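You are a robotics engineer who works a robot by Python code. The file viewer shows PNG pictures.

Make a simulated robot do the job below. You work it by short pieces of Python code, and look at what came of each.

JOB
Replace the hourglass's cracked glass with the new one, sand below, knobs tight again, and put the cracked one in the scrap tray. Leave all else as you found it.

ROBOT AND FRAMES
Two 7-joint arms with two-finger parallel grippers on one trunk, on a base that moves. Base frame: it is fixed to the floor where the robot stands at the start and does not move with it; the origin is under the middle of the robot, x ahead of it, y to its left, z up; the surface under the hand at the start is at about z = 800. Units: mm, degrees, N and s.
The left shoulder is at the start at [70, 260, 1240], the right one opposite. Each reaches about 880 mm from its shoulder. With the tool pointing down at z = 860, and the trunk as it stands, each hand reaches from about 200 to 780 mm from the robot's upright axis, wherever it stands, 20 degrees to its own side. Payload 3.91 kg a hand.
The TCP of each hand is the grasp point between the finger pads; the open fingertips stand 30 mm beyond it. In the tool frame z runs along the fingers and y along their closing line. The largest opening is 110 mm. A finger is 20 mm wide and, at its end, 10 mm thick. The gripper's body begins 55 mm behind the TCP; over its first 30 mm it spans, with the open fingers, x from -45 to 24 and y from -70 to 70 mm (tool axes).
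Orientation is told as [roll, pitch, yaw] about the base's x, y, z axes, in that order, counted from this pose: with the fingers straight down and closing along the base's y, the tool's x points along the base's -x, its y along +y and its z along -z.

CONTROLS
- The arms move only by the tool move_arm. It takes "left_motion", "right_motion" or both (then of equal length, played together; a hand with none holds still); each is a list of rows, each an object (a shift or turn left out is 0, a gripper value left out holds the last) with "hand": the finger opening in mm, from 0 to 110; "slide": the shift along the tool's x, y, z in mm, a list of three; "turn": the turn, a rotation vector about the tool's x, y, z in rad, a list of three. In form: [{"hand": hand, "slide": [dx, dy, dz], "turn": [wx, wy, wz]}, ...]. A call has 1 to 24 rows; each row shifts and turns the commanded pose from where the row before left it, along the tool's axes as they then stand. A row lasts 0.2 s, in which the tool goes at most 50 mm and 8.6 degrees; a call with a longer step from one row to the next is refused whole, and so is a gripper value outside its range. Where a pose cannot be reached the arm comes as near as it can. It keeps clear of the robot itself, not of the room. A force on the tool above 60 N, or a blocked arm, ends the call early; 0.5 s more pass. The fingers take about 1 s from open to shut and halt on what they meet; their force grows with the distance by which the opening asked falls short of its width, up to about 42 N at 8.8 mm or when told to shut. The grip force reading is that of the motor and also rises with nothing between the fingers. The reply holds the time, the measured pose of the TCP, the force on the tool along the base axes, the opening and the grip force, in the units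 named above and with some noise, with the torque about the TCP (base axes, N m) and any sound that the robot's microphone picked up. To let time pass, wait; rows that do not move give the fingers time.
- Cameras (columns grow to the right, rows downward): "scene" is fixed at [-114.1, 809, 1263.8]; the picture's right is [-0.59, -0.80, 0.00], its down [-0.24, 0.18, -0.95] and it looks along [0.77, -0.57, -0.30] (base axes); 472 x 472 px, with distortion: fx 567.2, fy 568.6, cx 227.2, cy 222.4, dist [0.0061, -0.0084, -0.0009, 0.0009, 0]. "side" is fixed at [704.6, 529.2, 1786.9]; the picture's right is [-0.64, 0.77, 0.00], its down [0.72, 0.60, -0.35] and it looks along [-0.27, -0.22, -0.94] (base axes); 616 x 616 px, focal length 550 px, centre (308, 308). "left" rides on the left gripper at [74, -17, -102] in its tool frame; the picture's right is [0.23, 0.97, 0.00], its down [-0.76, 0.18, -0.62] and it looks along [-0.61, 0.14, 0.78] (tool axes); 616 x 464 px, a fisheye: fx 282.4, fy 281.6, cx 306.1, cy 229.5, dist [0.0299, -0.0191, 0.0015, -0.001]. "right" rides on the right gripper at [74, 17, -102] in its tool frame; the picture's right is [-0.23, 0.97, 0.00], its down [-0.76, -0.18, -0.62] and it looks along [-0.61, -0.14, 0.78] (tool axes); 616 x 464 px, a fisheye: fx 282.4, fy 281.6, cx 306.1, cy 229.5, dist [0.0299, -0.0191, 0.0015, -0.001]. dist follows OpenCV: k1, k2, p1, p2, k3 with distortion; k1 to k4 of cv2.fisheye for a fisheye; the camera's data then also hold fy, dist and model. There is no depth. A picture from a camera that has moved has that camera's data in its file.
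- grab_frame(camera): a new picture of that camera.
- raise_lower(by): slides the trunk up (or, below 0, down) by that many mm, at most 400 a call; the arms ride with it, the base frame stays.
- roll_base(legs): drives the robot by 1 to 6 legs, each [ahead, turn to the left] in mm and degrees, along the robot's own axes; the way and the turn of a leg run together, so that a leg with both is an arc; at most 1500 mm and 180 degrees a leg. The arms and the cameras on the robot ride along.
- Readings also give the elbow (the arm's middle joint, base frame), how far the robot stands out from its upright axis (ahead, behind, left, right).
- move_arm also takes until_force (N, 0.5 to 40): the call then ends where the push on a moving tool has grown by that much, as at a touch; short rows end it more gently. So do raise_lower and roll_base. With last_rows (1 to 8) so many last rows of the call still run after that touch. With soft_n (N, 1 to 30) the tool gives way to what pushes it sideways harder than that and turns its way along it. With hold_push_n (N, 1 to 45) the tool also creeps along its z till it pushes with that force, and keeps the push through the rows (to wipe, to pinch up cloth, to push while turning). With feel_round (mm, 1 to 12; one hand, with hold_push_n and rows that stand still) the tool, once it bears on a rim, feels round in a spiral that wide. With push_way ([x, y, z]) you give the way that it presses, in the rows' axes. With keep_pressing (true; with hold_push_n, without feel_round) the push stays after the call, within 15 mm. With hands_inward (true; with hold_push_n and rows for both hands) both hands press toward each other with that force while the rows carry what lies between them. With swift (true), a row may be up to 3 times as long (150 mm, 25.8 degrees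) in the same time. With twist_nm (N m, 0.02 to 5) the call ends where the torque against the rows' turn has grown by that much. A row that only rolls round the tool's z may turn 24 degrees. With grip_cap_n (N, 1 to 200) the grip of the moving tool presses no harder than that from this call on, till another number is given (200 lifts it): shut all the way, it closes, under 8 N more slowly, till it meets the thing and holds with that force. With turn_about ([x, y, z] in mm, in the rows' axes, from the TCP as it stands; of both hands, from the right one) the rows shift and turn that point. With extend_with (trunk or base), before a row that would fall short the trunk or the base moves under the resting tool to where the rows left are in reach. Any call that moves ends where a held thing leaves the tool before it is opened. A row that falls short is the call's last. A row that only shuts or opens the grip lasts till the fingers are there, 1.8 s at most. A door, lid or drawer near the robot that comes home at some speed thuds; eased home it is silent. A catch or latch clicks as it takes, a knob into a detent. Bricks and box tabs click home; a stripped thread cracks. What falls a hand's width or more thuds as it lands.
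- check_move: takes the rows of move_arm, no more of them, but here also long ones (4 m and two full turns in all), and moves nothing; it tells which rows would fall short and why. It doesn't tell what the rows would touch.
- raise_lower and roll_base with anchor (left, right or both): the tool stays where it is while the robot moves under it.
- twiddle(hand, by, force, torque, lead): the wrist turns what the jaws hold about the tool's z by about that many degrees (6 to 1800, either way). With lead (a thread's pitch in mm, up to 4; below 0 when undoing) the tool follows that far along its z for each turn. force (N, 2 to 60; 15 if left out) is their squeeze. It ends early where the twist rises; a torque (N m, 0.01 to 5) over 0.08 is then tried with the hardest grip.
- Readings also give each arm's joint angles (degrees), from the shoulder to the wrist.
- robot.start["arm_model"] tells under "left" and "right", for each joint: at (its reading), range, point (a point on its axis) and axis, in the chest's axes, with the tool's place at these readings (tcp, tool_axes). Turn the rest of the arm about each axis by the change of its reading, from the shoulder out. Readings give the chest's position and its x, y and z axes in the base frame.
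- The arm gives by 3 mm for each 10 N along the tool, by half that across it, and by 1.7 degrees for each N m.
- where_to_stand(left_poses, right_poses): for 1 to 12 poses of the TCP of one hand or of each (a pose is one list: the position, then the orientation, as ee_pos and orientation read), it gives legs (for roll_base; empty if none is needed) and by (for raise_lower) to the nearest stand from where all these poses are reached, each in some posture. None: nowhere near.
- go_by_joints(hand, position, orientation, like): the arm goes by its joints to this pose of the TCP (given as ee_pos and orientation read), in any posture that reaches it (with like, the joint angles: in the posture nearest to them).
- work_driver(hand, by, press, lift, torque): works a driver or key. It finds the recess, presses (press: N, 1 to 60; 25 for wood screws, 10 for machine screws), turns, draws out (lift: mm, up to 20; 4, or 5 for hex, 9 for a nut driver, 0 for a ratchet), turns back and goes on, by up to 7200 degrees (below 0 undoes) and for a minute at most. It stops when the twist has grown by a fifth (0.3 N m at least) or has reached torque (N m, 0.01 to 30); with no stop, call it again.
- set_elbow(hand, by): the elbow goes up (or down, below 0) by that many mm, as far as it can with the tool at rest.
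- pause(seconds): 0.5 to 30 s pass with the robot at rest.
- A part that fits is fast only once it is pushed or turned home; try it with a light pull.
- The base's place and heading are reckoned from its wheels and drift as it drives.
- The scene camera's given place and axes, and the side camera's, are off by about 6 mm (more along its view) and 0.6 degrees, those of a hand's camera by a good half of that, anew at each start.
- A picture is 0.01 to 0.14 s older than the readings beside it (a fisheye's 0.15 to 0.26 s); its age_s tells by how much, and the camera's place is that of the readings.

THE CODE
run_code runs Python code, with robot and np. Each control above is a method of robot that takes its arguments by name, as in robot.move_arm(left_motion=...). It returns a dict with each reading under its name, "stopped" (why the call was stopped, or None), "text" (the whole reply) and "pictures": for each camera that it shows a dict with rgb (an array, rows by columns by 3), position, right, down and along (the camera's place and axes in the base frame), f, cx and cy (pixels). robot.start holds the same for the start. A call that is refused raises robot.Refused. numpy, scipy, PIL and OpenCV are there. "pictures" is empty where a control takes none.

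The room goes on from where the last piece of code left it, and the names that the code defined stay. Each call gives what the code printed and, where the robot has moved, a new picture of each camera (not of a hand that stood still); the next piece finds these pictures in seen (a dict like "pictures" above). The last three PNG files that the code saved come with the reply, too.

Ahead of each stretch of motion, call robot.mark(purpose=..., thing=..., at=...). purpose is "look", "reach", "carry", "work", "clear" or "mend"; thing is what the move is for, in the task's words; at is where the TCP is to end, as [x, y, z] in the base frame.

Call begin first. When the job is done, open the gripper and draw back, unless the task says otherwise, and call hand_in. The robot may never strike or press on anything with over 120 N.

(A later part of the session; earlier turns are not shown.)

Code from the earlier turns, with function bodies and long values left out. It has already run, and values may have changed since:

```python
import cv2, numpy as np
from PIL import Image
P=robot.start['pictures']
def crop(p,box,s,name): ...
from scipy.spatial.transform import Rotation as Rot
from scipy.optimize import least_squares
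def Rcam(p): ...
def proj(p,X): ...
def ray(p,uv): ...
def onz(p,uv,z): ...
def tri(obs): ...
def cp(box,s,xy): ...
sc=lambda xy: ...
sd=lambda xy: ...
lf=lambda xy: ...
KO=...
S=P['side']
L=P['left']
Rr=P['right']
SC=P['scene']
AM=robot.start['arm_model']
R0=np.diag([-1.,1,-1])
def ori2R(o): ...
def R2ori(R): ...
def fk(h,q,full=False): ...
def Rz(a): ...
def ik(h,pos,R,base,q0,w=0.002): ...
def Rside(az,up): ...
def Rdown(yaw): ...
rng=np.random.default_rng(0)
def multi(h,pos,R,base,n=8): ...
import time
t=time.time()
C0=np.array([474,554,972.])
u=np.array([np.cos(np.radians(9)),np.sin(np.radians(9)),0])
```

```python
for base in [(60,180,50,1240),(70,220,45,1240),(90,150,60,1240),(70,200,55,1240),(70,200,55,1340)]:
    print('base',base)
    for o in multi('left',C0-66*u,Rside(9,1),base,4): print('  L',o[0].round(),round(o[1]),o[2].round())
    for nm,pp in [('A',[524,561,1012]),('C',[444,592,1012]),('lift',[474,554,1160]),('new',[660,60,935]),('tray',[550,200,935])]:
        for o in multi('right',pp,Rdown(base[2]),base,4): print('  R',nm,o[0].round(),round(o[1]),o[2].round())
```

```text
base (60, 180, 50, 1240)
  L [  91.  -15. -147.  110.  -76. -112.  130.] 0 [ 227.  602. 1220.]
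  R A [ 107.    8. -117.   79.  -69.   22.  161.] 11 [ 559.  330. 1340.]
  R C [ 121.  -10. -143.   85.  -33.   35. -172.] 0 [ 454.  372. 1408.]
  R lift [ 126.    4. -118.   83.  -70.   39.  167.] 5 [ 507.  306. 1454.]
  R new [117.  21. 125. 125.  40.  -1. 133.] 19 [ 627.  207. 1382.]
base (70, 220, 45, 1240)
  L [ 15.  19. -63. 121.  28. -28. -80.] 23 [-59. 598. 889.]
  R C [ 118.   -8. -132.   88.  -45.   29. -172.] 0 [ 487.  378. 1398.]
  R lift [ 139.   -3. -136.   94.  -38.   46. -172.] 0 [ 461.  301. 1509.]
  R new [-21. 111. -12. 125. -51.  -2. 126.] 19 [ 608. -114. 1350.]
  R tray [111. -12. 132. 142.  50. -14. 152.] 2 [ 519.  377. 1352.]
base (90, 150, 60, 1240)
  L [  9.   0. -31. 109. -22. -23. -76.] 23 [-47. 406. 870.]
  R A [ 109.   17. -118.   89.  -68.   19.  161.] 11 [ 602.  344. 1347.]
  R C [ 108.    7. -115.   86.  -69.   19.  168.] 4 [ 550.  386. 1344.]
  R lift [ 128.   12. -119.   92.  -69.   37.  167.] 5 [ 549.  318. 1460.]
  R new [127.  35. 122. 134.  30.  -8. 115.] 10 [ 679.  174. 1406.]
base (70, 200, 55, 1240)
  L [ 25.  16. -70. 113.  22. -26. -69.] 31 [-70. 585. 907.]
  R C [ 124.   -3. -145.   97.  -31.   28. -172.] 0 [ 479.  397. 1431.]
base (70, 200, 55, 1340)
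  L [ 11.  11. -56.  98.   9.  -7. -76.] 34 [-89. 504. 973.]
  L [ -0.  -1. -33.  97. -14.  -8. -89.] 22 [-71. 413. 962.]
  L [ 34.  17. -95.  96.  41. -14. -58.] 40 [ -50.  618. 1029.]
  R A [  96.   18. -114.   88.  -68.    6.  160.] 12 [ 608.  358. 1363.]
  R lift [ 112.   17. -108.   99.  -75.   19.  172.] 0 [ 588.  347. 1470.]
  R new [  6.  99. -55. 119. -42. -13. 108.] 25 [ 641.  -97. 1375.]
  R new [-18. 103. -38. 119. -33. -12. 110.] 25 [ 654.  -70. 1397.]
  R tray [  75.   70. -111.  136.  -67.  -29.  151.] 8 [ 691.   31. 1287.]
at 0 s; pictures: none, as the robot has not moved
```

```python
def _rot(a,t):
    K=np.array([[0,-a[2],a[1]],[a[2],0,-a[0]],[-a[1],a[0],0]]);return np.eye(3)+np.sin(t)*K+(1-np.cos(t))*K@K
MD={h:dict(p=np.array(AM[h]['point']),a=np.array(AM[h]['axis'])/np.linalg.norm(AM[h]['axis'],axis=1)[:,None],at=np.array(AM[h]['at']),rg=np.array(AM[h]['range']),tcp=np.array(AM[h]['tcp']),ta=np.array(AM[h]['tool_axes']).T) for h in AM}
def fkj(h,q):
    m=MD[h];R=np.eye(3);t=np.zeros(3);pts=np.zeros((7,3));ax=np.zeros((7,3))
    for i in range(7):
        p=m['p'][i];pts[i]=R@p+t;ax[i]=R@m['a'][i]
        Ri=_rot(m['a'][i],np.radians(q[i]-m['at'][i]));t=R@(p-Ri@p)+t;R=R@Ri
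    T=R@m['tcp']+t
    J=np.r_[np.cross(ax,T-pts).T,300*ax.T]*np.pi/180
    return T,R@m['ta'],pts,J
def ik2(h,pos,R,base,q0,freeyaw=False,it=60,k=0.25):
    Rb=Rz(base[2]);c=np.array([base[0],base[1],base[3]]);p=Rb.T@(np.array(pos)-c);Rl=Rb.T@R
    rg=MD[h]['rg'];mid=rg.mean(1);half=(rg[:,1]-rg[:,0])/2;q=np.array(q0,float)
    for i in range(it):
        T,Rt,pts,J=fkj(h,q);e=np.r_[p-T,300*Rot.from_matrix(Rl@Rt.T).as_rotvec()]
        if freeyaw:
            e[3:]=300*np.cross(Rt[:,2],Rl[:,2]);J=J[:5];e=e[:5]
        Jp=J.T@np.linalg.inv(J@J.T+0.01*np.eye(len(e)))
        g=-((q-mid)/half)**5*20*k*(i<it-8)
        dq=Jp@e+(np.eye(7)-Jp@J)@g
        dq*=min(1,20/np.abs(dq).max());q=np.clip(q+dq,rg[:,0],rg[:,1])
    return q,np.linalg.norm(e),np.min(np.minimum(q-rg[:,0],rg[:,1]-q)),pts@Rb.T+c,Rb@Rt
for base in [(40,300,9,1240),(70,220,45,1240),(70,200,55,1240),(70,200,55,1300),(50,300,35,1240),(50,300,35,1300)]:
    print('base',base)
    q,e,m,pts,_=ik2('left',C0-66*u,Rside(9,1),base,[10,20,-50,115,20,-25,-70]);print('  L',q.round(),round(e,1),round(m),pts[3].round())
    for nm,pp in [('A',[524,561,1012]),('C',[444,592,1012]),('lift',[474,554,1160]),('new',[660,60,935]),('tray',[550,200,935])]:
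        q,e,m,pts,Rt=ik2('right',pp,Rdown(0),base,[120,10,-107,90,-68,42,0],True);print('  R',nm,q.round(),round(e,1),round(m),pts[3].round(),R2ori(Rt).round())
```

```text
base (40, 300, 9, 1240)
  L [ -18.   14.  -43.  138.   47.  -16. -110.] 0.0 6 [-34. 622. 878.]
  R A [ 108.  -23. -125.   47.  -64.   41.   57.] 114.2 0 [ 447.  274. 1326.] [ -1.  -3. 118.]
  R C [ 108.  -23. -112.   55.  -71.   31.   43.] 132.2 0 [ 443.  277. 1333.] [ -3.  -3. 137.]
  R lift [ 132.  -23. -120.   60.  -58.   56.   47.] 77.9 0 [ 382.  265. 1453.] [ -4.  -4. 144.]
  R new [  99.   36. -115.   85.  -70.    9.  -12.] 0.0 14 [ 497.  -95. 1274.] [  0.   0. 160.]
  R tray [ 100.   24. -115.  108.  -67.    3.  -13.] 0.0 17 [ 520.  -15. 1291.] [   0.    0. -165.]
base (70, 220, 45, 1240)
  L [ 11.  17. -57. 121.  23. -27. -81.] 0.0 23 [-65. 574. 880.]
  R A [ 109.    6. -116.   85.  -67.   21.   -3.] 0.0 17 [ 569.  334. 1347.] [   0.    0. -143.]
  R C [ 109.   -3. -114.   84.  -66.   21.   -2.] 0.0 18 [ 523.  375. 1350.] [   0.    0. -135.]
  R lift [ 128.    3. -116.   89.  -67.   38.    1.] 0.0 17 [ 515.  308. 1463.] [   0.    0. -141.]
  R new [ 89.  90. -98. 124. -83.  -5. -24.] 0.0 1 [ 593. -161. 1235.] [   0.    0. -168.]
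  R tray [ 102.   60. -118.  143.  -74.  -11.  -20.] 0.0 1 [ 676.   15. 1269.] [   0.    0. -124.]
base (70, 200, 55, 1240)
  L [ 18.  13. -61. 113.  13. -26. -73.] 0.0 31 [-75. 549. 889.]
  R A [ 109.   18. -117.   93.  -68.   17.   -7.] 0.0 16 [ 599.  345. 1349.] [   0.    0. -134.]
  R C [ 109.    8. -115.   92.  -67.   18.   -5.] 0.0 17 [ 551.  390. 1353.] [   0.    0. -126.]
  R lift [ 129.   14. -117.   97.  -68.   35.   -2.] 0.0 16 [ 546.  318. 1465.] [   0.    0. -132.]
  R new [ 59. 105. -78. 128. -71.  -5. -27.] 0.0 13 [ 598. -151. 1281.] [   0.    0. -165.]
  R tray [ 102.   72. -118.  144.  -78.  -12.  -20.] 27.2 0 [ 693.   22. 1254.] [   1.    1. -125.]
base (70, 200, 55, 1300)
  L [ 15.  13. -61. 104.  14. -15. -73.] 0.0 36 [-86. 533. 943.]
  R A [ 101.   18. -116.   91.  -68.   10.   -7.] 0.0 16 [ 607.  354. 1359.] [   0.    0. -135.]
  R C [ 101.    8. -115.   90.  -67.   11.   -6.] 0.0 17 [ 557.  401. 1362.] [   0.    0. -127.]
  R lift [ 122.   15. -116.  100.  -68.   27.   -4.] 0.0 16 [ 566.  335. 1484.] [   0.    0. -127.]
  R new [ 69. 101. -98. 123. -63. -12. -28.] 0.0 21 [ 610. -141. 1310.] [   0.    0. -168.]
  R tray [  83.   71. -112.  142.  -73.  -23.  -23.] 0.0 2 [ 693.   28. 1270.] [   0.    0. -125.]
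base (50, 300, 35, 1240)
  L [   1.   10.  -60.  125.   38.  -25. -101.] 0.0 19 [-44. 598. 863.]
  R A [ 109.    4. -115.   89.  -67.   19.   -4.] 0.0 17 [ 555.  334. 1352.] [   0.    0. -147.]
  R C [ 110.   -4. -113.   92.  -65.   19.   -4.] 0.0 19 [ 518.  376. 1357.] [   0.    0. -135.]
  R lift [ 129.    3. -113.   95.  -66.   37.    0.] 0.0 18 [ 499.  308. 1470.] [   0.    0. -143.]
  R new [  97.   83. -107.  111.  -81.   -3.  -21.] 0.0 3 [ 534. -133. 1241.] [  0.   0. 175.]
  R tray [ 101.   61. -116.  136.  -75.   -8.  -20.] 0.0 8 [ 607.  -17. 1267.] [   0.    0. -142.]
base (50, 300, 35, 1300)
  L [  0.  12. -61. 115.  36. -15. -94.] 0.0 29 [-60. 606. 925.]
  R A [ 101.    4. -115.   87.  -67.   12.   -5.] 0.0 17 [ 564.  341. 1361.] [   0.    0. -148.]
  R C [ 102.   -4. -113.   89.  -66.   12.   -5.] 0.0 18 [ 527.  386. 1364.] [   0.    0. -136.]
  R lift [ 122.    3. -113.   98.  -65.   29.   -2.] 0.0 19 [ 522.  321. 1489.] [   0.    0. -138.]
  R new [  83.   81. -103.  107.  -71.   -7.  -24.] 0.0 13 [ 541. -124. 1281.] [  0.   0. 174.]
  R tray [  87.   61. -112.  130.  -72.  -17.  -22.] 0.0 12 [ 609.  -12. 1279.] [   0.    0. -146.]
at 0 s; pictures: none, as the robot has not moved
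```

```python
B1=(50,295,36,1300)
pre=C0-150*u
q,e,m,pts,_=ik2('left',C0-66*u,Rside(9,-1),B1,[0,12,-61,115,36,-15,86]);print(q.round(),e,m,pts[3])
qpre,e,m,pts,_=ik2('left',pre,Rside(9,-1),B1,q);print(qpre.round(),e,m,pts[3])
for tgt in [C0-150*u+[0,0,45],C0-200*u+[0,0,45],C0-66*u+[-40,130,45],C0-66*u+[-60,150,45]]:
    q2,e,m,pts,_=ik2('left',tgt,Rside(9,-1),B1,q);print(tgt,q2.round(),e,m,pts[3])
q0=np.array(AM['left']['at'])
for s in np.linspace(0,1,11):
    T,Rt,pts,J=fkj('left',q0+(qpre-q0)*s);print(round(s,1),(T+[0,0,1300]).round(),Rt[:,2],(pts[3]+[0,0,1300]).round())
print(robot.where_to_stand(left_poses=[list(C0-66*u)+list(R2ori(Rside(9,-1)))],right_poses=[[524,561,1012,0,0,-111],[444,592,1012,0,0,-111],[474,554,1160,0,0,-111],[660,60,935,0,0,-111],[560,200,935,0,0,-111],[555,385,832,0,0,-111]]))
```

```text
[  1.  12. -61. 115.  35. -15.  88.] 3.428436086489168e-13 29.454645550366422 [-61.37 603.59 925.06]
[ -9.  19. -64. 124.  39. -10.  82.] 3.635302758982602e-13 19.716217581741162 [-140.24  600.58  936.24]
[ 325.85  530.53 1017.  ] [ -9.  17. -63. 132.  40. -18.  75.] 1.580141825194131e-13 11.748360287366381 [-132.27  591.28  933.02]
[ 276.46  522.71 1017.  ] [-16.  22. -65. 137.  41. -12.  72.] 1.9213132690732758e-13 7.082611340181984 [-183.29  589.14  948.59]
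[ 368.81  673.68 1017.  ] [  6.  32. -52. 125.  27. -22. 106.] 1.272577565043348e-13 18.87163044269633 [-108.87  723.9   970.4 ]
[ 348.81  693.68 1017.  ] [  5.  37. -51. 126.  27. -20. 109.] 3.7959686934264626e-13 17.659586468882253 [-131.32  742.98  986.65]
0.0 [ 410.  478. 1256.] [ 0.  0. -1.] [ 166.  523. 1557.]
0.1 [ 410.  489. 1182.] [ 0.07 -0.2  -0.98] [ 149.  574. 1497.]
0.2 [ 408.  477. 1111.] [ 0.16 -0.4  -0.91] [ 132.  612. 1429.]
0.3 [ 403.  446. 1046.] [ 0.25 -0.56 -0.79] [ 113.  633. 1354.]
0.4 [399. 399. 994.] [ 0.36 -0.68 -0.63] [  95.  638. 1276.]
0.5 [395. 341. 957.] [ 0.48 -0.75 -0.46] [  78.  626. 1199.]
0.6 [391. 277. 936.] [ 0.59 -0.76 -0.29] [  62.  597. 1126.]
0.7 [387. 212. 929.] [ 0.69 -0.71 -0.15] [  49.  554. 1061.]
0.8 [381. 149. 934.] [ 0.78 -0.63 -0.05] [  39.  498. 1006.]
0.9 [373.  87. 949.] [ 0.85 -0.53  0.  ] [ 31. 432. 964.]
1.0 [362.  28. 972.] [ 0.89 -0.45 -0.  ] [ 26. 359. 936.]
{'stopped': None, 'text': 'legs: [[0.0, 80.5], [456.2, 0.0], [0.0, -80.5]]\nby: 0.0', 'legs': [[0.0, 80.5], [456.2, 0.0], [0.0, -80.5]], 'by': 0.0, 'pictures': {}}
at 0 s; pictures: scene, side
```

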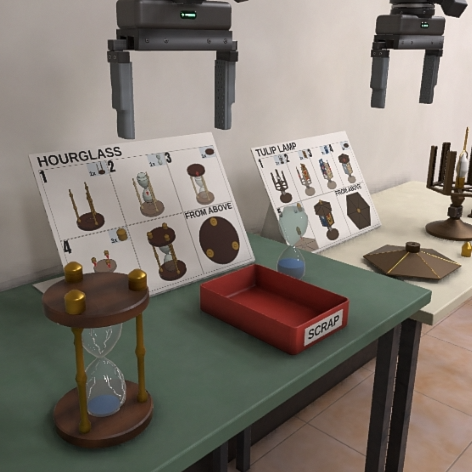

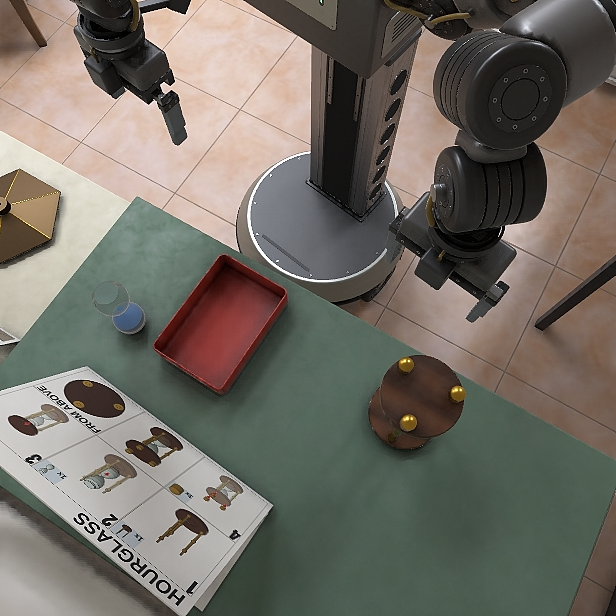

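```python
for base in [(0,290,36,1240),(0,290,36,1300),(0,300,32,1300)]:
    print('base',base);q=[0,12,-61,115,36,-15,86]
    for tgt in [C0-66*u,C0-150*u,C0-240*u+[0,0,45]]:
        q,e,m,pts,_=ik2('left',tgt,Rside(9,-1),base,q);print('  L',q.round(),round(e,1),round(m),pts[3].round())
    for nm,pp in [('A',[524,561,1012]),('C',[444,592,1012]),('lift',[474,554,1160]),('new',[660,60,935]),('newup',[660,60,1100]),('tray',[560,200,935]),('park',[520,380,832])]:
        q,e,m,pts,Rt=ik2('right',pp,Rdown(-111),base,[120,10,-107,90,-68,42,0]);print('  R',nm,q.round(),round(e,1),round(m),pts[3].round())
```

```text
base (0, 290, 36, 1240)
  L [  9.   7. -60. 116.  37. -27.  85.] 0.0 28 [-45. 603. 869.]
  L [ -1.  13. -63. 129.  41. -24.  77.] 0.0 15 [-124.  590.  865.]
  L [-17.  14. -62. 144.  39. -24.  61.] 20.3 0 [-209.  537.  878.]
  R A [ 108.    5. -118.   79.  -68.   22.  -49.] 0.0 16 [ 510.  328. 1343.]
  R C [ 109.   -2. -115.   84.  -66.   21.  -37.] 0.0 18 [ 480.  364. 1350.]
  R lift [ 128.    4. -118.   87.  -67.   39.  -42.] 0.0 17 [ 458.  305. 1460.]
  R new [ 100.   78. -110.   99.  -79.    0. -102.] 0.0 5 [ 509. -113. 1247.]
  R newup [ 153.   69. -147.  101.  -84.   19. -101.] 46.7 0 [ 488. -106. 1363.]
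  R tray [ 101.   63. -115.  124.  -75.   -4.  -64.] 0.0 9 [ 559.  -25. 1265.]
  R park [  84.   32. -112.  104.  -66.  -11.  -52.] 0.0 18 [ 582.  177. 1195.]
base (0, 290, 36, 1300)
  L [  7.   8. -60. 107.  34. -17.  91.] 0.0 31 [-64. 600. 926.]
  L [ -3.  15. -63. 119.  38. -14.  85.] 0.0 25 [-141.  596.  927.]
  L [-14.  21. -65. 136.  41. -13.  72.] 0.0 8 [-222.  582.  944.]
  R A [ 100.    6. -116.   77.  -67.   16.  -51.] 0.0 17 [ 519.  334. 1354.]
  R C [ 101.   -2. -115.   82.  -67.   14.  -39.] 0.0 17 [ 488.  372. 1359.]
  R lift [ 120.    5. -116.   90.  -67.   30.  -39.] 0.0 17 [ 483.  313. 1480.]
  R new [  85.   77. -105.   96.  -70.   -3. -104.] 0.0 14 [ 515. -105. 1282.]
  R newup [ 139.   74. -140.  102.  -84.   11. -100.] 16.2 0 [ 499. -114. 1375.]
  R tray [  88.   62. -110.  118.  -71.  -11.  -68.] 0.0 13 [ 562.  -19. 1282.]
  R park [  75.   31. -109.   96.  -64.  -15.  -59.] 0.0 20 [ 572.  177. 1202.]
base (0, 300, 32, 1300)
  L [  4.   9. -59. 109.  37. -16.  89.] 0.0 32 [-58. 610. 925.]
  L [ -6.  15. -62. 120.  41. -12.  82.] 0.0 24 [-136.  606.  928.]
  L [-18.  20. -65. 137.  44. -10.  69.] 0.0 7 [-217.  591.  948.]
  R A [ 100.    1. -116.   73.  -68.   17.  -54.] 0.0 16 [ 504.  334. 1352.]
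  R C [ 101.   -6. -115.   79.  -67.   15.  -42.] 0.0 17 [ 475.  368. 1357.]
  R lift [ 120.    1. -116.   87.  -66.   32.  -42.] 0.0 18 [ 469.  312. 1479.]
  R new [  87.   71. -108.   93.  -70.   -2. -106.] 0.0 14 [ 509. -100. 1283.]
  R newup [ 129.   70. -131.   99.  -84.   12. -101.] 4.1 0 [ 493. -108. 1381.]
  R tray [  89.   57. -111.  116.  -70.  -10.  -70.] 0.0 14 [ 552.  -18. 1285.]
  R park [  76.   27. -110.   93.  -64.  -14.  -62.] 0.0 20 [ 559.  174. 1202.]
at 0 s; pictures: none, as the robot has not moved
```

```python
def avg(cam,n=4):
    ps=[robot.grab_frame(camera=cam) for i in range(n)]
    ps=[p['pictures'][cam] if 'pictures' in p else p for p in ps]
    p=dict(ps[-1]);p['rgb']=np.mean([x['rgb'].astype(float) for x in ps],0).round().astype(np.uint8)
    for k in ('position','right','down','along'): p[k]=np.mean([x[k] for x in ps],0)
    return p
V={}
for c in ('scene','side','left','right'): V[c+'0']=avg(c)
def show(r,keys=None):
    for k in keys or ['stopped','time','left_ee_pos','left_orientation','left_ft_force','left_wrist_torque','left_width','left_gripper_force','left_joint angles','right_ee_pos','right_orientation','right_ft_force','right_wrist_torque','right_width','right_gripper_force','right_joint angles','robot x, y, heading','chest position']:
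        if k in r: print(k,r[k])
robot.mark(purpose='reach',thing='hourglass top plate',at=[324,530,972])
r=robot.raise_lower(by=100);print(r['text'])
r=robot.roll_base(legs=[[0,88]]);print(r['text'])
```

```text
time: 1.8
left_ee_pos: [411.9, 479.3, 1293.4]
left_orientation: [0.0, 0.1, 0.0]
left_ft_force: [0.0, 0.4, 0.9]
left_wrist_torque: [-0.03, -0.03, -0.03]
left_width: 110.2
left_gripper_force: 0.1
left_joint angles: [-14.1, 134.9, 15.3, 110.9, -68.0, 38.4, 130.6]
left_elbow: [164.5, 525.4, 1597.0]
right_ee_pos: [455.0, 34.3, 1295.4]
right_orientation: [-0.1, 0.1, 0.0]
right_ft_force: [0.6, 0.5, -0.7]
right_wrist_torque: [0.02, 0.01, -0.01]
right_width: 110.0
right_gripper_force: 0.0
right_joint angles: [132.7, -5.2, -106.8, 90.2, -68.2, 42.4, -172.7]
right_elbow: [350.9, -193.7, 1582.9]
trunk travel left (down, up): [-850.0, 90.0]
robot x, y, heading: [1.3, -0.5, -0.1]
stands out: [504.0, 284.0, 606.0, 323.0]
chest position: [1.0, 0.9, 1338.2]
chest axes: [[1.0, 0.0, -0.0006], [0.0, 1.0, -0.0006], [0.0006, 0.0006, 1.0]]
time: 6.2
left_ee_pos: [-487.5, 400.5, 1295.5]
left_orientation: [0.0, 0.0, 91.3]
left_ft_force: [-0.6, -0.2, -0.5]
left_wrist_torque: [0.02, -0.01, 0.04]
left_width: 110.2
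left_gripper_force: 0.1
left_joint angles: [-14.0, 134.9, 15.4, 111.0, -68.0, 38.4, 130.7]
left_elbow: [-526.1, 153.8, 1596.4]
right_ee_pos: [-44.9, 453.3, 1295.4]
right_orientation: [0.0, 0.1, 91.3]
right_ft_force: [-0.4, -0.3, 0.3]
right_wrist_torque: [0.01, 0.0, -0.03]
right_width: 110.0
right_gripper_force: 0.1
right_joint angles: [132.7, -5.1, -106.8, 90.4, -68.2, 42.4, -172.5]
right_elbow: [190.0, 355.4, 1587.1]
trunk travel left (down, up): [-848.0, 92.0]
robot x, y, heading: [1.7, -0.9, 91.1]
stands out: [503.0, 284.0, 604.0, 323.0]
chest position: [1.1, 0.8, 1337.6]
chest axes: [[-0.0227, 0.9997, -0.0003], [-0.9997, -0.0227, 0.0002], [0.0001, 0.0003, 1.0]]
at 6 s; pictures: scene, right, left, side
```

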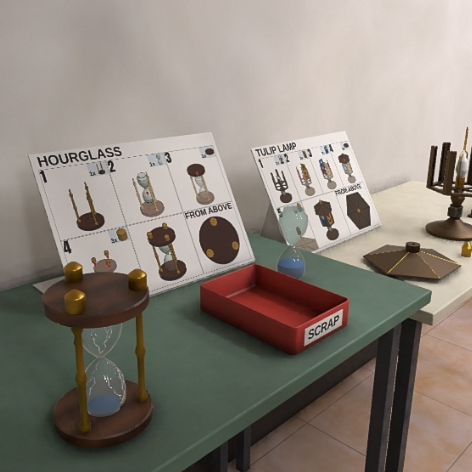

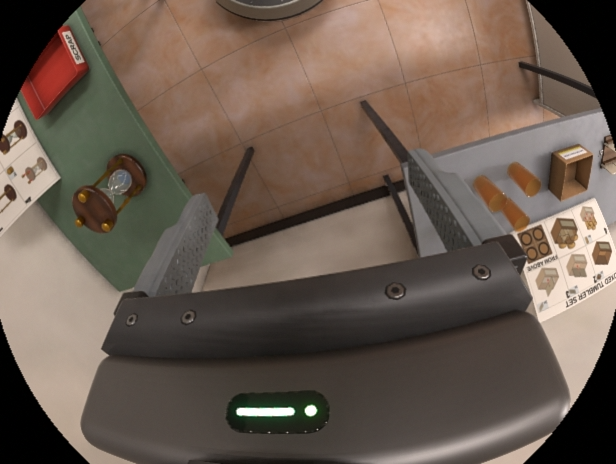

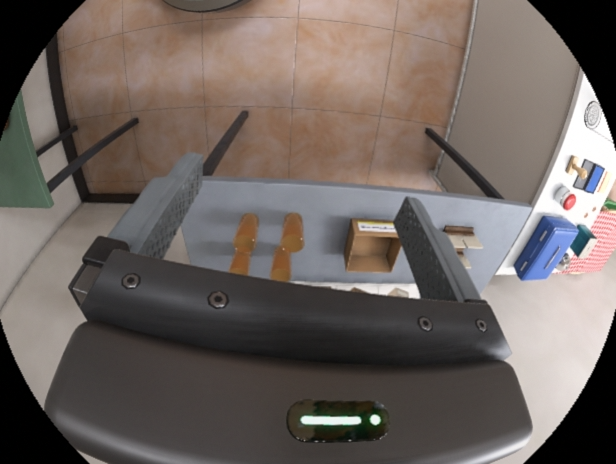

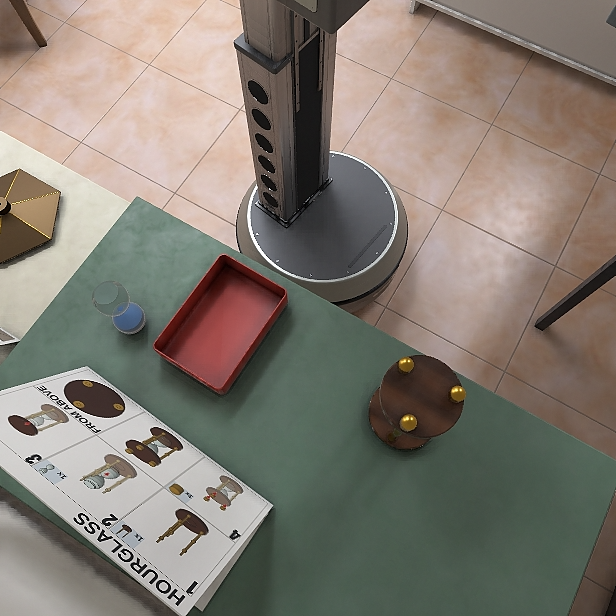

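```python
V['right1']=avg('right');V['left1']=avg('left')
L1=V['left1'];R1=V['right1']
print('leg foot',tri([(L1,(246,113)),(R1,(363,103))]))
print('tumbler',tri([(L1,(246,240)),(R1,(495,200))]),tri([(L1,(291,241)),(R1,(530,185))]))
for uv in [(203,177),(300,180),(400,190),(532,205),(182,225)]: print(onz(L1,uv,800),onz(L1,uv,760))
B1=(-4,295,35,1338)
pre=C0-150*u
q,e,m,pts,_=ik2('left',C0-66*u,Rside(9,-1),B1,[0,12,-61,115,36,-15,86]);print(q.round(),e,m,pts[3])
qpre,e,m,pts,_=ik2('left',pre,Rside(9,-1),B1,q);print(qpre.round(),e,m,pts[3])
q0=np.array(r['left_joint angles']);Rb=Rz(91.1);cc=np.array([1.1,0.8,1338])
for s in np.linspace(0,1,11):
    T,Rt,pts,J=fkj('left',q0+(qpre-q0)*s);print(round(s,1),(Rb@T+cc).round(),Rb@Rt[:,2],(Rb@pts[3]+cc).round(),(Rb@pts[5]+cc).round())
Tn=Rb@Rz(-35)@(pre-np.array([-4,295,1338]))+cc;On=R2ori(Rb@Rz(-35)@Rside(9,-1));print(Tn,On)
```

```text
leg foot (array([-267.7 ,  743.45,   21.45]), [array([ 0.1, -0.9]), array([0.3, 0.9])])
tumbler (array([-436.38,  768.39,  906.6 ]), [array([ 0.1, -0.7]), array([0.2, 0.7])]) (array([-537.19,  737.69,  912.61]), [array([ 0.1, -1.5]), array([0.4, 1.3])])
[-297.5   690.38  800.  ] [-286.13  714.69  760.  ]
[-533.17  644.56  800.  ] [-537.58  665.79  760.  ]
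[-782.68  605.32  800.  ] [-803.79  623.93  760.  ]
[-1249.54   515.2    800.  ] [-1301.92   527.78   760.  ]
[-239.74  859.61  800.  ] [-224.51  895.25  760.  ]
[  6.   8. -59. 100.  34. -10.  94.] 3.0502747440612e-13 30.867179908591638 [-67.78 598.76 962.88]
[ -4.  14. -62. 112.  37.  -7.  88.] 3.9707859133353937e-13 32.347489504252195 [-144.98  597.08  964.82]
0.0 [-484.  402. 1296.] [ 0.  0. -1.] [-524.  156. 1596.] [-484.  402. 1486.]
0.1 [-500.  407. 1228.] [ 0.21  0.1  -0.97] [-577.  137. 1535.] [-539.  389. 1413.]
0.2 [-496.  411. 1158.] [ 0.4  0.2 -0.9] [-615.  117. 1463.] [-571.  372. 1328.]
0.3 [-473.  415. 1092.] [ 0.55  0.32 -0.77] [-635.   99. 1385.] [-577.  354. 1239.]
0.4 [-433.  418. 1034.] [ 0.65  0.44 -0.62] [-638.   83. 1304.] [-556.  334. 1152.]
0.5 [-379.  421.  987.] [ 0.7   0.55 -0.46] [-622.   69. 1224.] [-511.  316. 1074.]
0.6 [-314.  423.  954.] [ 0.69  0.66 -0.3 ] [-589.   59. 1148.] [-446.  298. 1011.]
0.7 [-242.  424.  936.] [ 0.65  0.75 -0.16] [-540.   53. 1082.] [-365.  282.  967.]
0.8 [-166.  422.  933.] [ 0.57  0.82 -0.07] [-478.   50. 1028.] [-274.  267.  946.]
0.9 [-87. 416. 945.] [ 0.49  0.87 -0.01] [-407.   50.  988.] [-181.  251.  948.]
1.0 [-10. 406. 972.] [ 0.42  0.91 -0.  ] [-328.   52.  965.] [-90. 234. 972.]
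[-10.43 405.95 972.  ] [-90.    0.  155.1]
at 6 s; pictures: none, as the robot has not moved
```

```python
robot.mark(purpose='reach',thing='hourglass top plate',at=[324,530,972])
r=robot.go_by_joints(hand='left',position=[float(x) for x in Tn],orientation=[float(x) for x in On],like=[float(x) for x in qpre]);print(r['text'])
```

```text
time: 10.7
left_ee_pos: [-10.8, 406.2, 971.4]
left_orientation: [-90.0, -0.1, 155.1]
left_ft_force: [0.5, -0.1, -0.3]
left_wrist_torque: [0.04, 0.0, -0.03]
left_width: 110.2
left_gripper_force: 0.1
left_joint angles: [-4.1, 14.1, -61.6, 111.4, 36.7, -7.4, 88.2]
left_elbow: [-327.5, 49.8, 964.4]
right_ee_pos: [-44.7, 452.9, 1295.7]
right_orientation: [0.0, 0.1, 91.3]
right_ft_force: [-0.3, -1.3, 0.5]
right_wrist_torque: [-0.01, 0.03, -0.05]
right_width: 110.0
right_gripper_force: 0.0
right_joint angles: [132.7, -5.1, -106.8, 90.4, -68.2, 42.3, -172.5]
right_elbow: [190.0, 355.4, 1587.1]
trunk travel left (down, up): [-848.0, 92.0]
robot x, y, heading: [1.7, -0.9, 91.1]
stands out: [503.0, 284.0, 395.0, 323.0]
chest position: [1.1, 0.4, 1337.8]
chest axes: [[-0.0222, 0.9998, 0.0], [-0.9998, -0.0222, 0.0001], [0.0001, 0.0, 1.0]]
at 11 s; pictures: scene, left, side
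```

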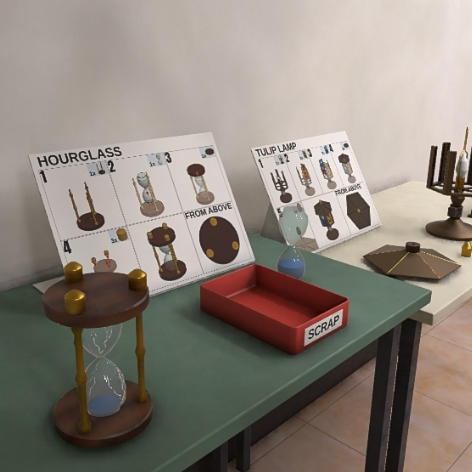

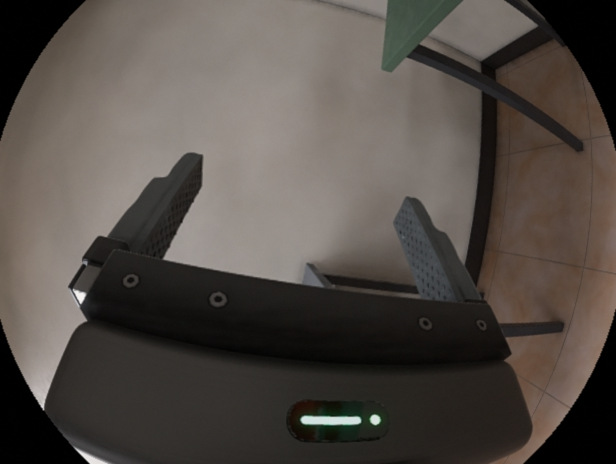

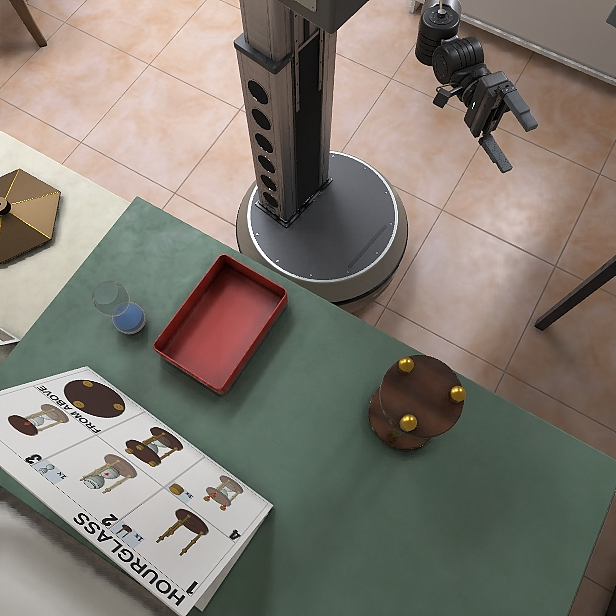

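```python
V['left2']=avg('left');V['side2']=avg('side')
for k in ['left0','right0','left1','right1','left2']:
    print(k,proj(V[k],[-114.1,809,1263.8]),proj(V[k],[704.6,529.2,1786.9]))
```

```text
left0 [[635.69   3.19]] [[293.83 651.87]]
right0 [[584.75  -7.01]] [[610.98 492.97]]
left1 [[ 51.79 346.59]] [[-105.58  287.48]]
right1 [[402.11 389.69]] [[-50.19 467.76]]
left2 [[134.66 202.37]] [[  49.62 -103.73]]
at 11 s; pictures: none, as the robot has not moved
```

```python
robot.mark(purpose='reach',thing='hourglass top plate',at=[324,530,972])
r=robot.roll_base(legs=[[292,0],[0,-55]]);print(r['text'])
```

```text
time: 15.2
left_ee_pos: [320.4, 529.7, 972.1]
left_orientation: [-90.1, -0.1, 99.8]
left_ft_force: [0.5, -0.2, 0.3]
left_wrist_torque: [0.0, 0.01, 0.04]
left_width: 110.2
left_gripper_force: 0.0
left_joint angles: [-4.1, 14.3, -61.6, 111.4, 36.6, -7.3, 88.2]
left_elbow: [-149.5, 589.1, 965.7]
right_ee_pos: [340.3, 585.6, 1294.2]
right_orientation: [0.0, 0.0, 35.8]
right_ft_force: [0.4, 0.1, -0.5]
right_wrist_torque: [0.02, -0.01, 0.0]
right_width: 110.0
right_gripper_force: 0.1
right_joint angles: [132.7, -5.1, -106.8, 90.4, -68.2, 42.3, -172.5]
right_elbow: [393.8, 335.8, 1584.3]
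trunk travel left (down, up): [-848.0, 92.0]
robot x, y, heading: [-5.9, 288.3, 36.0]
stands out: [503.0, 284.0, 397.0, 323.0]
chest position: [-8.0, 292.1, 1338.0]
chest axes: [[0.8097, 0.5868, -0.0001], [-0.5868, 0.8097, -0.0006], [-0.0003, 0.0005, 1.0]]
at 15 s; pictures: scene, right, left, side
```

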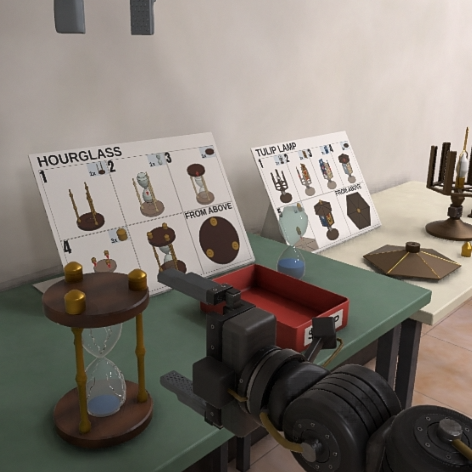

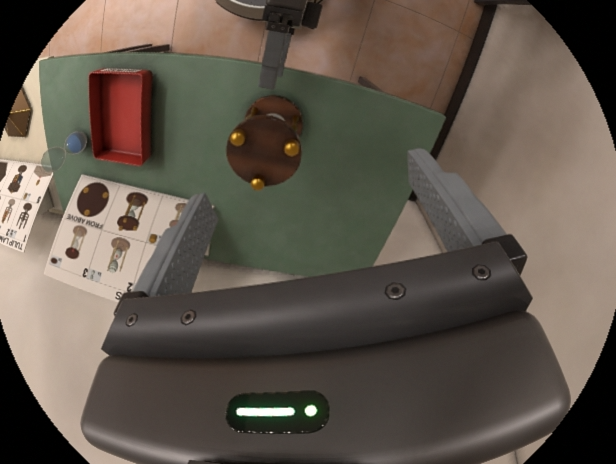

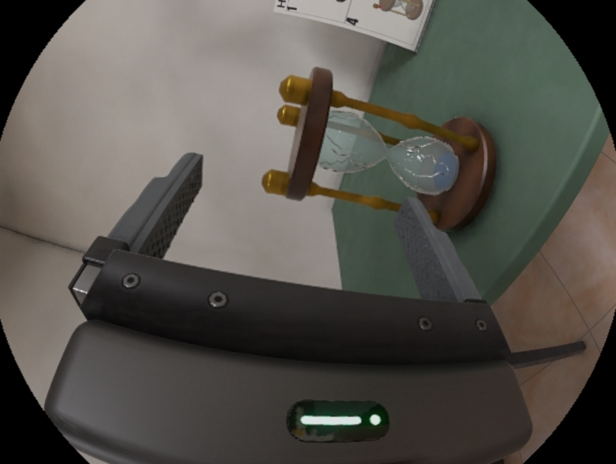

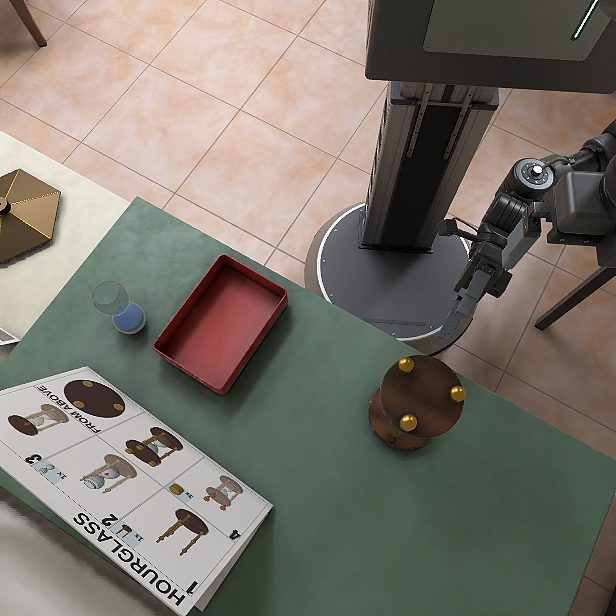

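```python
for c in ('scene','side','left','right'): V[c+'3']=avg(c)
POSE={}
POSE['3']=r
crop(V['left3'],(250,55,510,245),5,'a.png')
crop(V['right3'],(215,40,320,200),7,'b.png')
crop(V['left3'],(255,60,365,210),8,'c.png')
for k in ('left3','right3'): print({a:b for a,b in V[k].items() if a!='rgb'})
```

```text
{'position': array([233.2, 441.5, 987.8]), 'right': array([ 0.04, -0.22, -0.97]), 'down': array([-0.74,  0.65, -0.18]), 'along': array([ 0.67,  0.73, -0.14]), 'f': 282.4, 'cx': 306.1, 'cy': 229.5, 'fy': 281.6, 'dist': array([ 0.03, -0.02,  0.  , -0.  ]), 'model': 'fisheye', 'age_s': 0.234}
{'position': array([ 271.9,  556.6, 1397.2]), 'right': array([-0.39,  0.92, -0.  ]), 'down': array([0.72, 0.3 , 0.62]), 'along': array([ 0.57,  0.24, -0.78]), 'f': 282.4, 'cx': 306.1, 'cy': 229.5, 'fy': 281.6, 'dist': array([ 0.03, -0.02,  0.  , -0.  ]), 'model': 'fisheye', 'age_s': 0.174}
at 15 s; pictures: a.png, b.png, c.png
```

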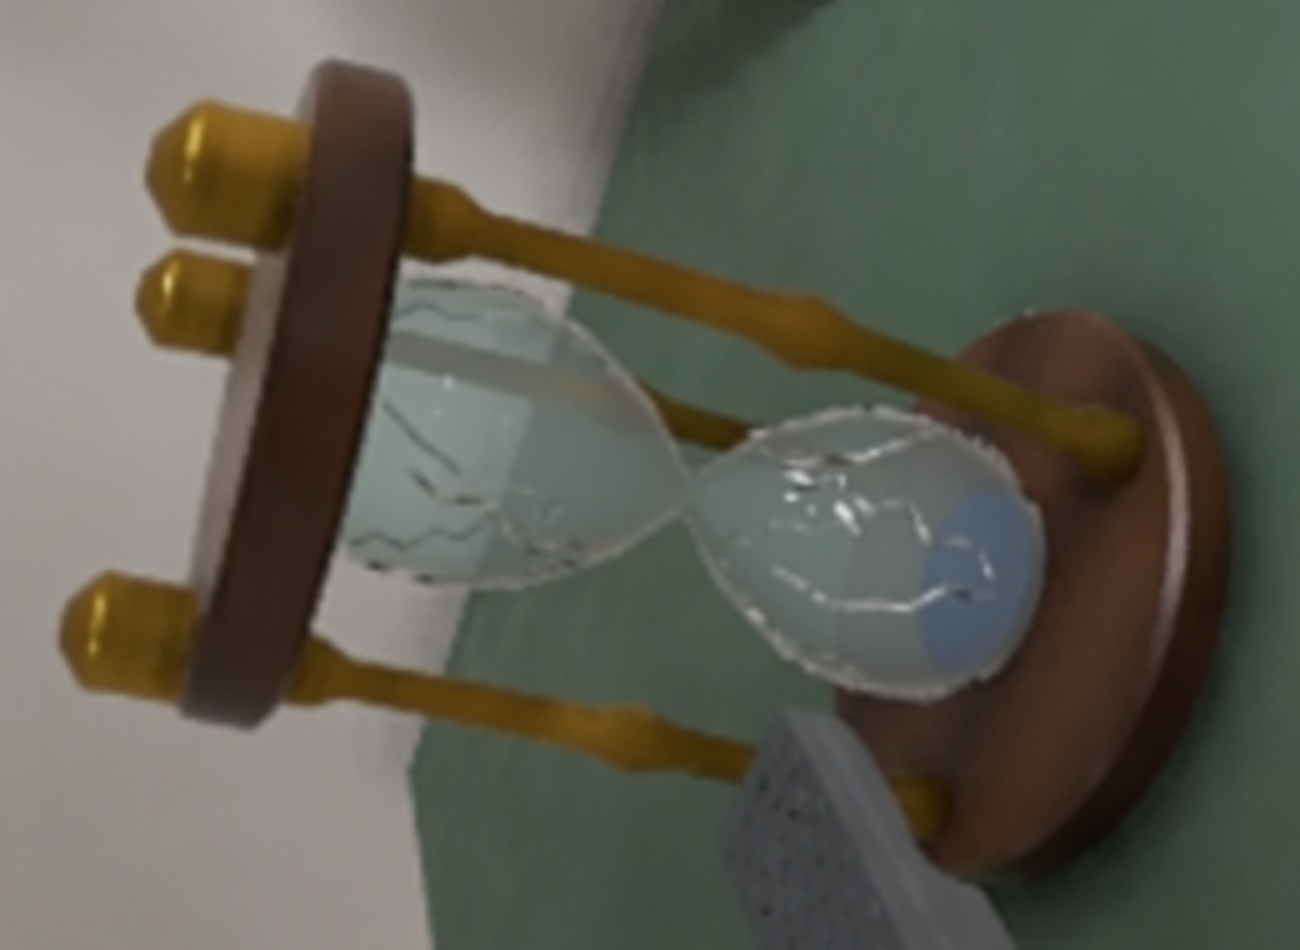

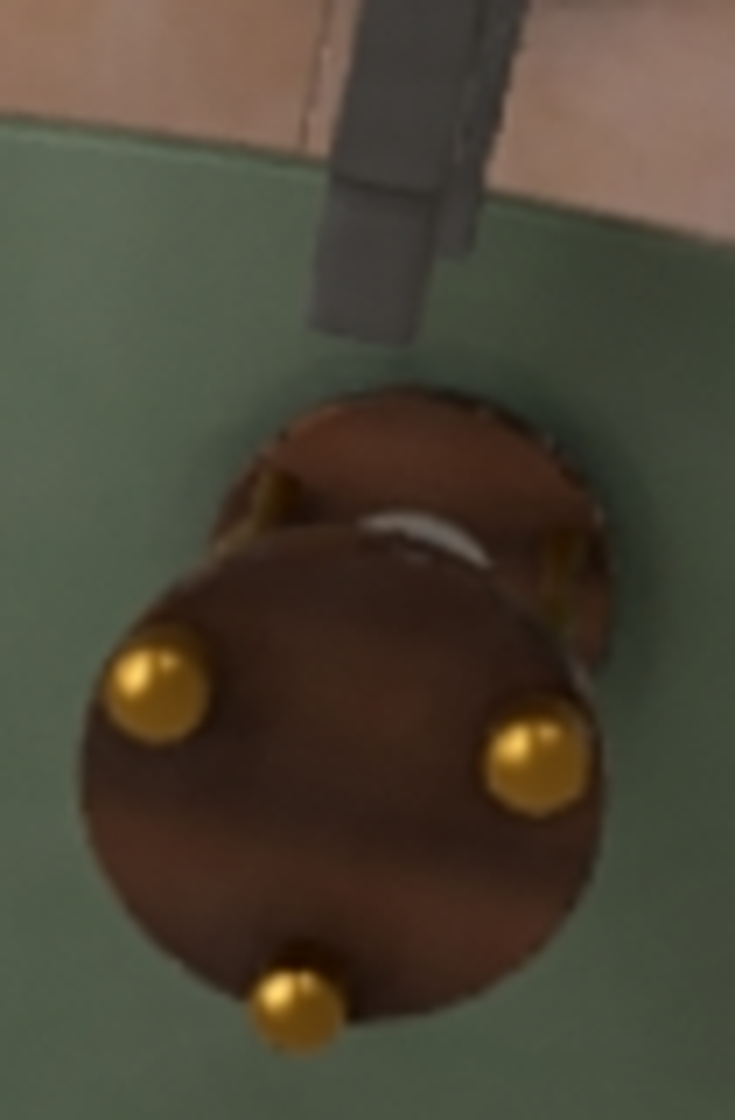

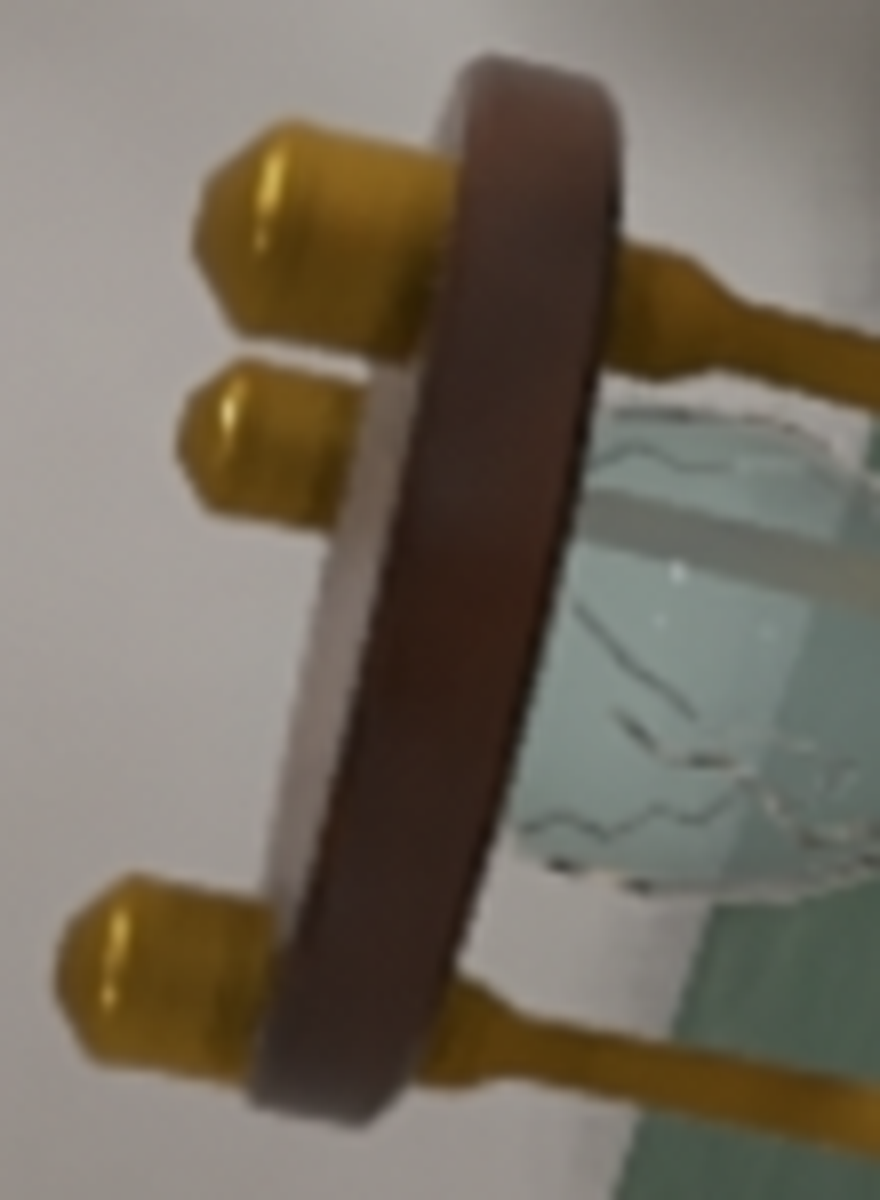

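```python
from PIL import ImageDraw
POSE['0']=robot.start
def tool(r,h): return np.array(r[h+'_ee_pos'],float),ori2R(r[h+'_orientation'])
def fingerlines(w):
    Ls=[]
    for s in (1,-1):
        y0=s*w/2;y1=s*(w/2+10)
        Ls.append([[10,y0,30],[-10,y0,30],[-10,y1,30],[10,y1,30],[10,y0,30]])
        for x in (10,-10):
            Ls.append([[x,y0,30],[x,y0,0],[x,y0,-20],[x,y0,-45]]);Ls.append([[x,y1,30],[x,y1,5]])
    return [np.array(l,float) for l in Ls]
def over(p,box,s,name,lines=(),pts=(),gain=1.0):
    a=np.clip(255*(p['rgb']/255.)**(1/gain),0,255).astype(np.uint8)
    im=Image.fromarray(a).crop(box);im=im.resize((im.width*s,im.height*s),Image.BICUBIC);d=ImageDraw.Draw(im)
    f=lambda X:(proj(p,X)+0.5-np.array(box[:2]))*s
    for l in lines: d.line([tuple(x) for x in f(l)],fill=(0,255,0),width=1)
    for X in pts:
        x,y=f(X)[0];d.line([x-5,y,x+5,y],fill=(255,0,0));d.line([x,y-5,x,y+5],fill=(255,0,0))
    if name: im.save(name)
    return im
def fl(r,h):
    T,R=tool(r,h);return [l@R.T+T for l in fingerlines(r[h+'_width'])]
def sheet(ims,name,cols=None):
    cols=cols or len(ims);w=max(i.width for i in ims);h=max(i.height for i in ims)
    S_=Image.new('RGB',(w*cols,h*((len(ims)+cols-1)//cols)))
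    for i,im in enumerate(ims):S_.paste(im,(w*(i%cols),h*(i//cols)))
    S_.save(name)
sheet([over(V['left3'],(150,140,220,220),9,None,fl(r,'left'),gain=1.4),over(V['left0'],(380,185,450,265),9,None,fl(POSE['0'],'left'),gain=1.2)],'a.png')
sheet([over(V['right3'],(160,180,230,260),9,None,fl(r,'right'),gain=1.2),over(V['right3'],(395,135,465,215),9,None,fl(r,'right'),gain=1.2)],'b.png')
sheet([over(V['scene0'],(95,90,245,150),8,None,fl(POSE['0'],'left')),over(V['scene0'],(320,60,470,120),8,None,fl(POSE['0'],'right'))],'c.png',1)
```

```text
at 15 s; pictures: a.png, b.png, c.png
```

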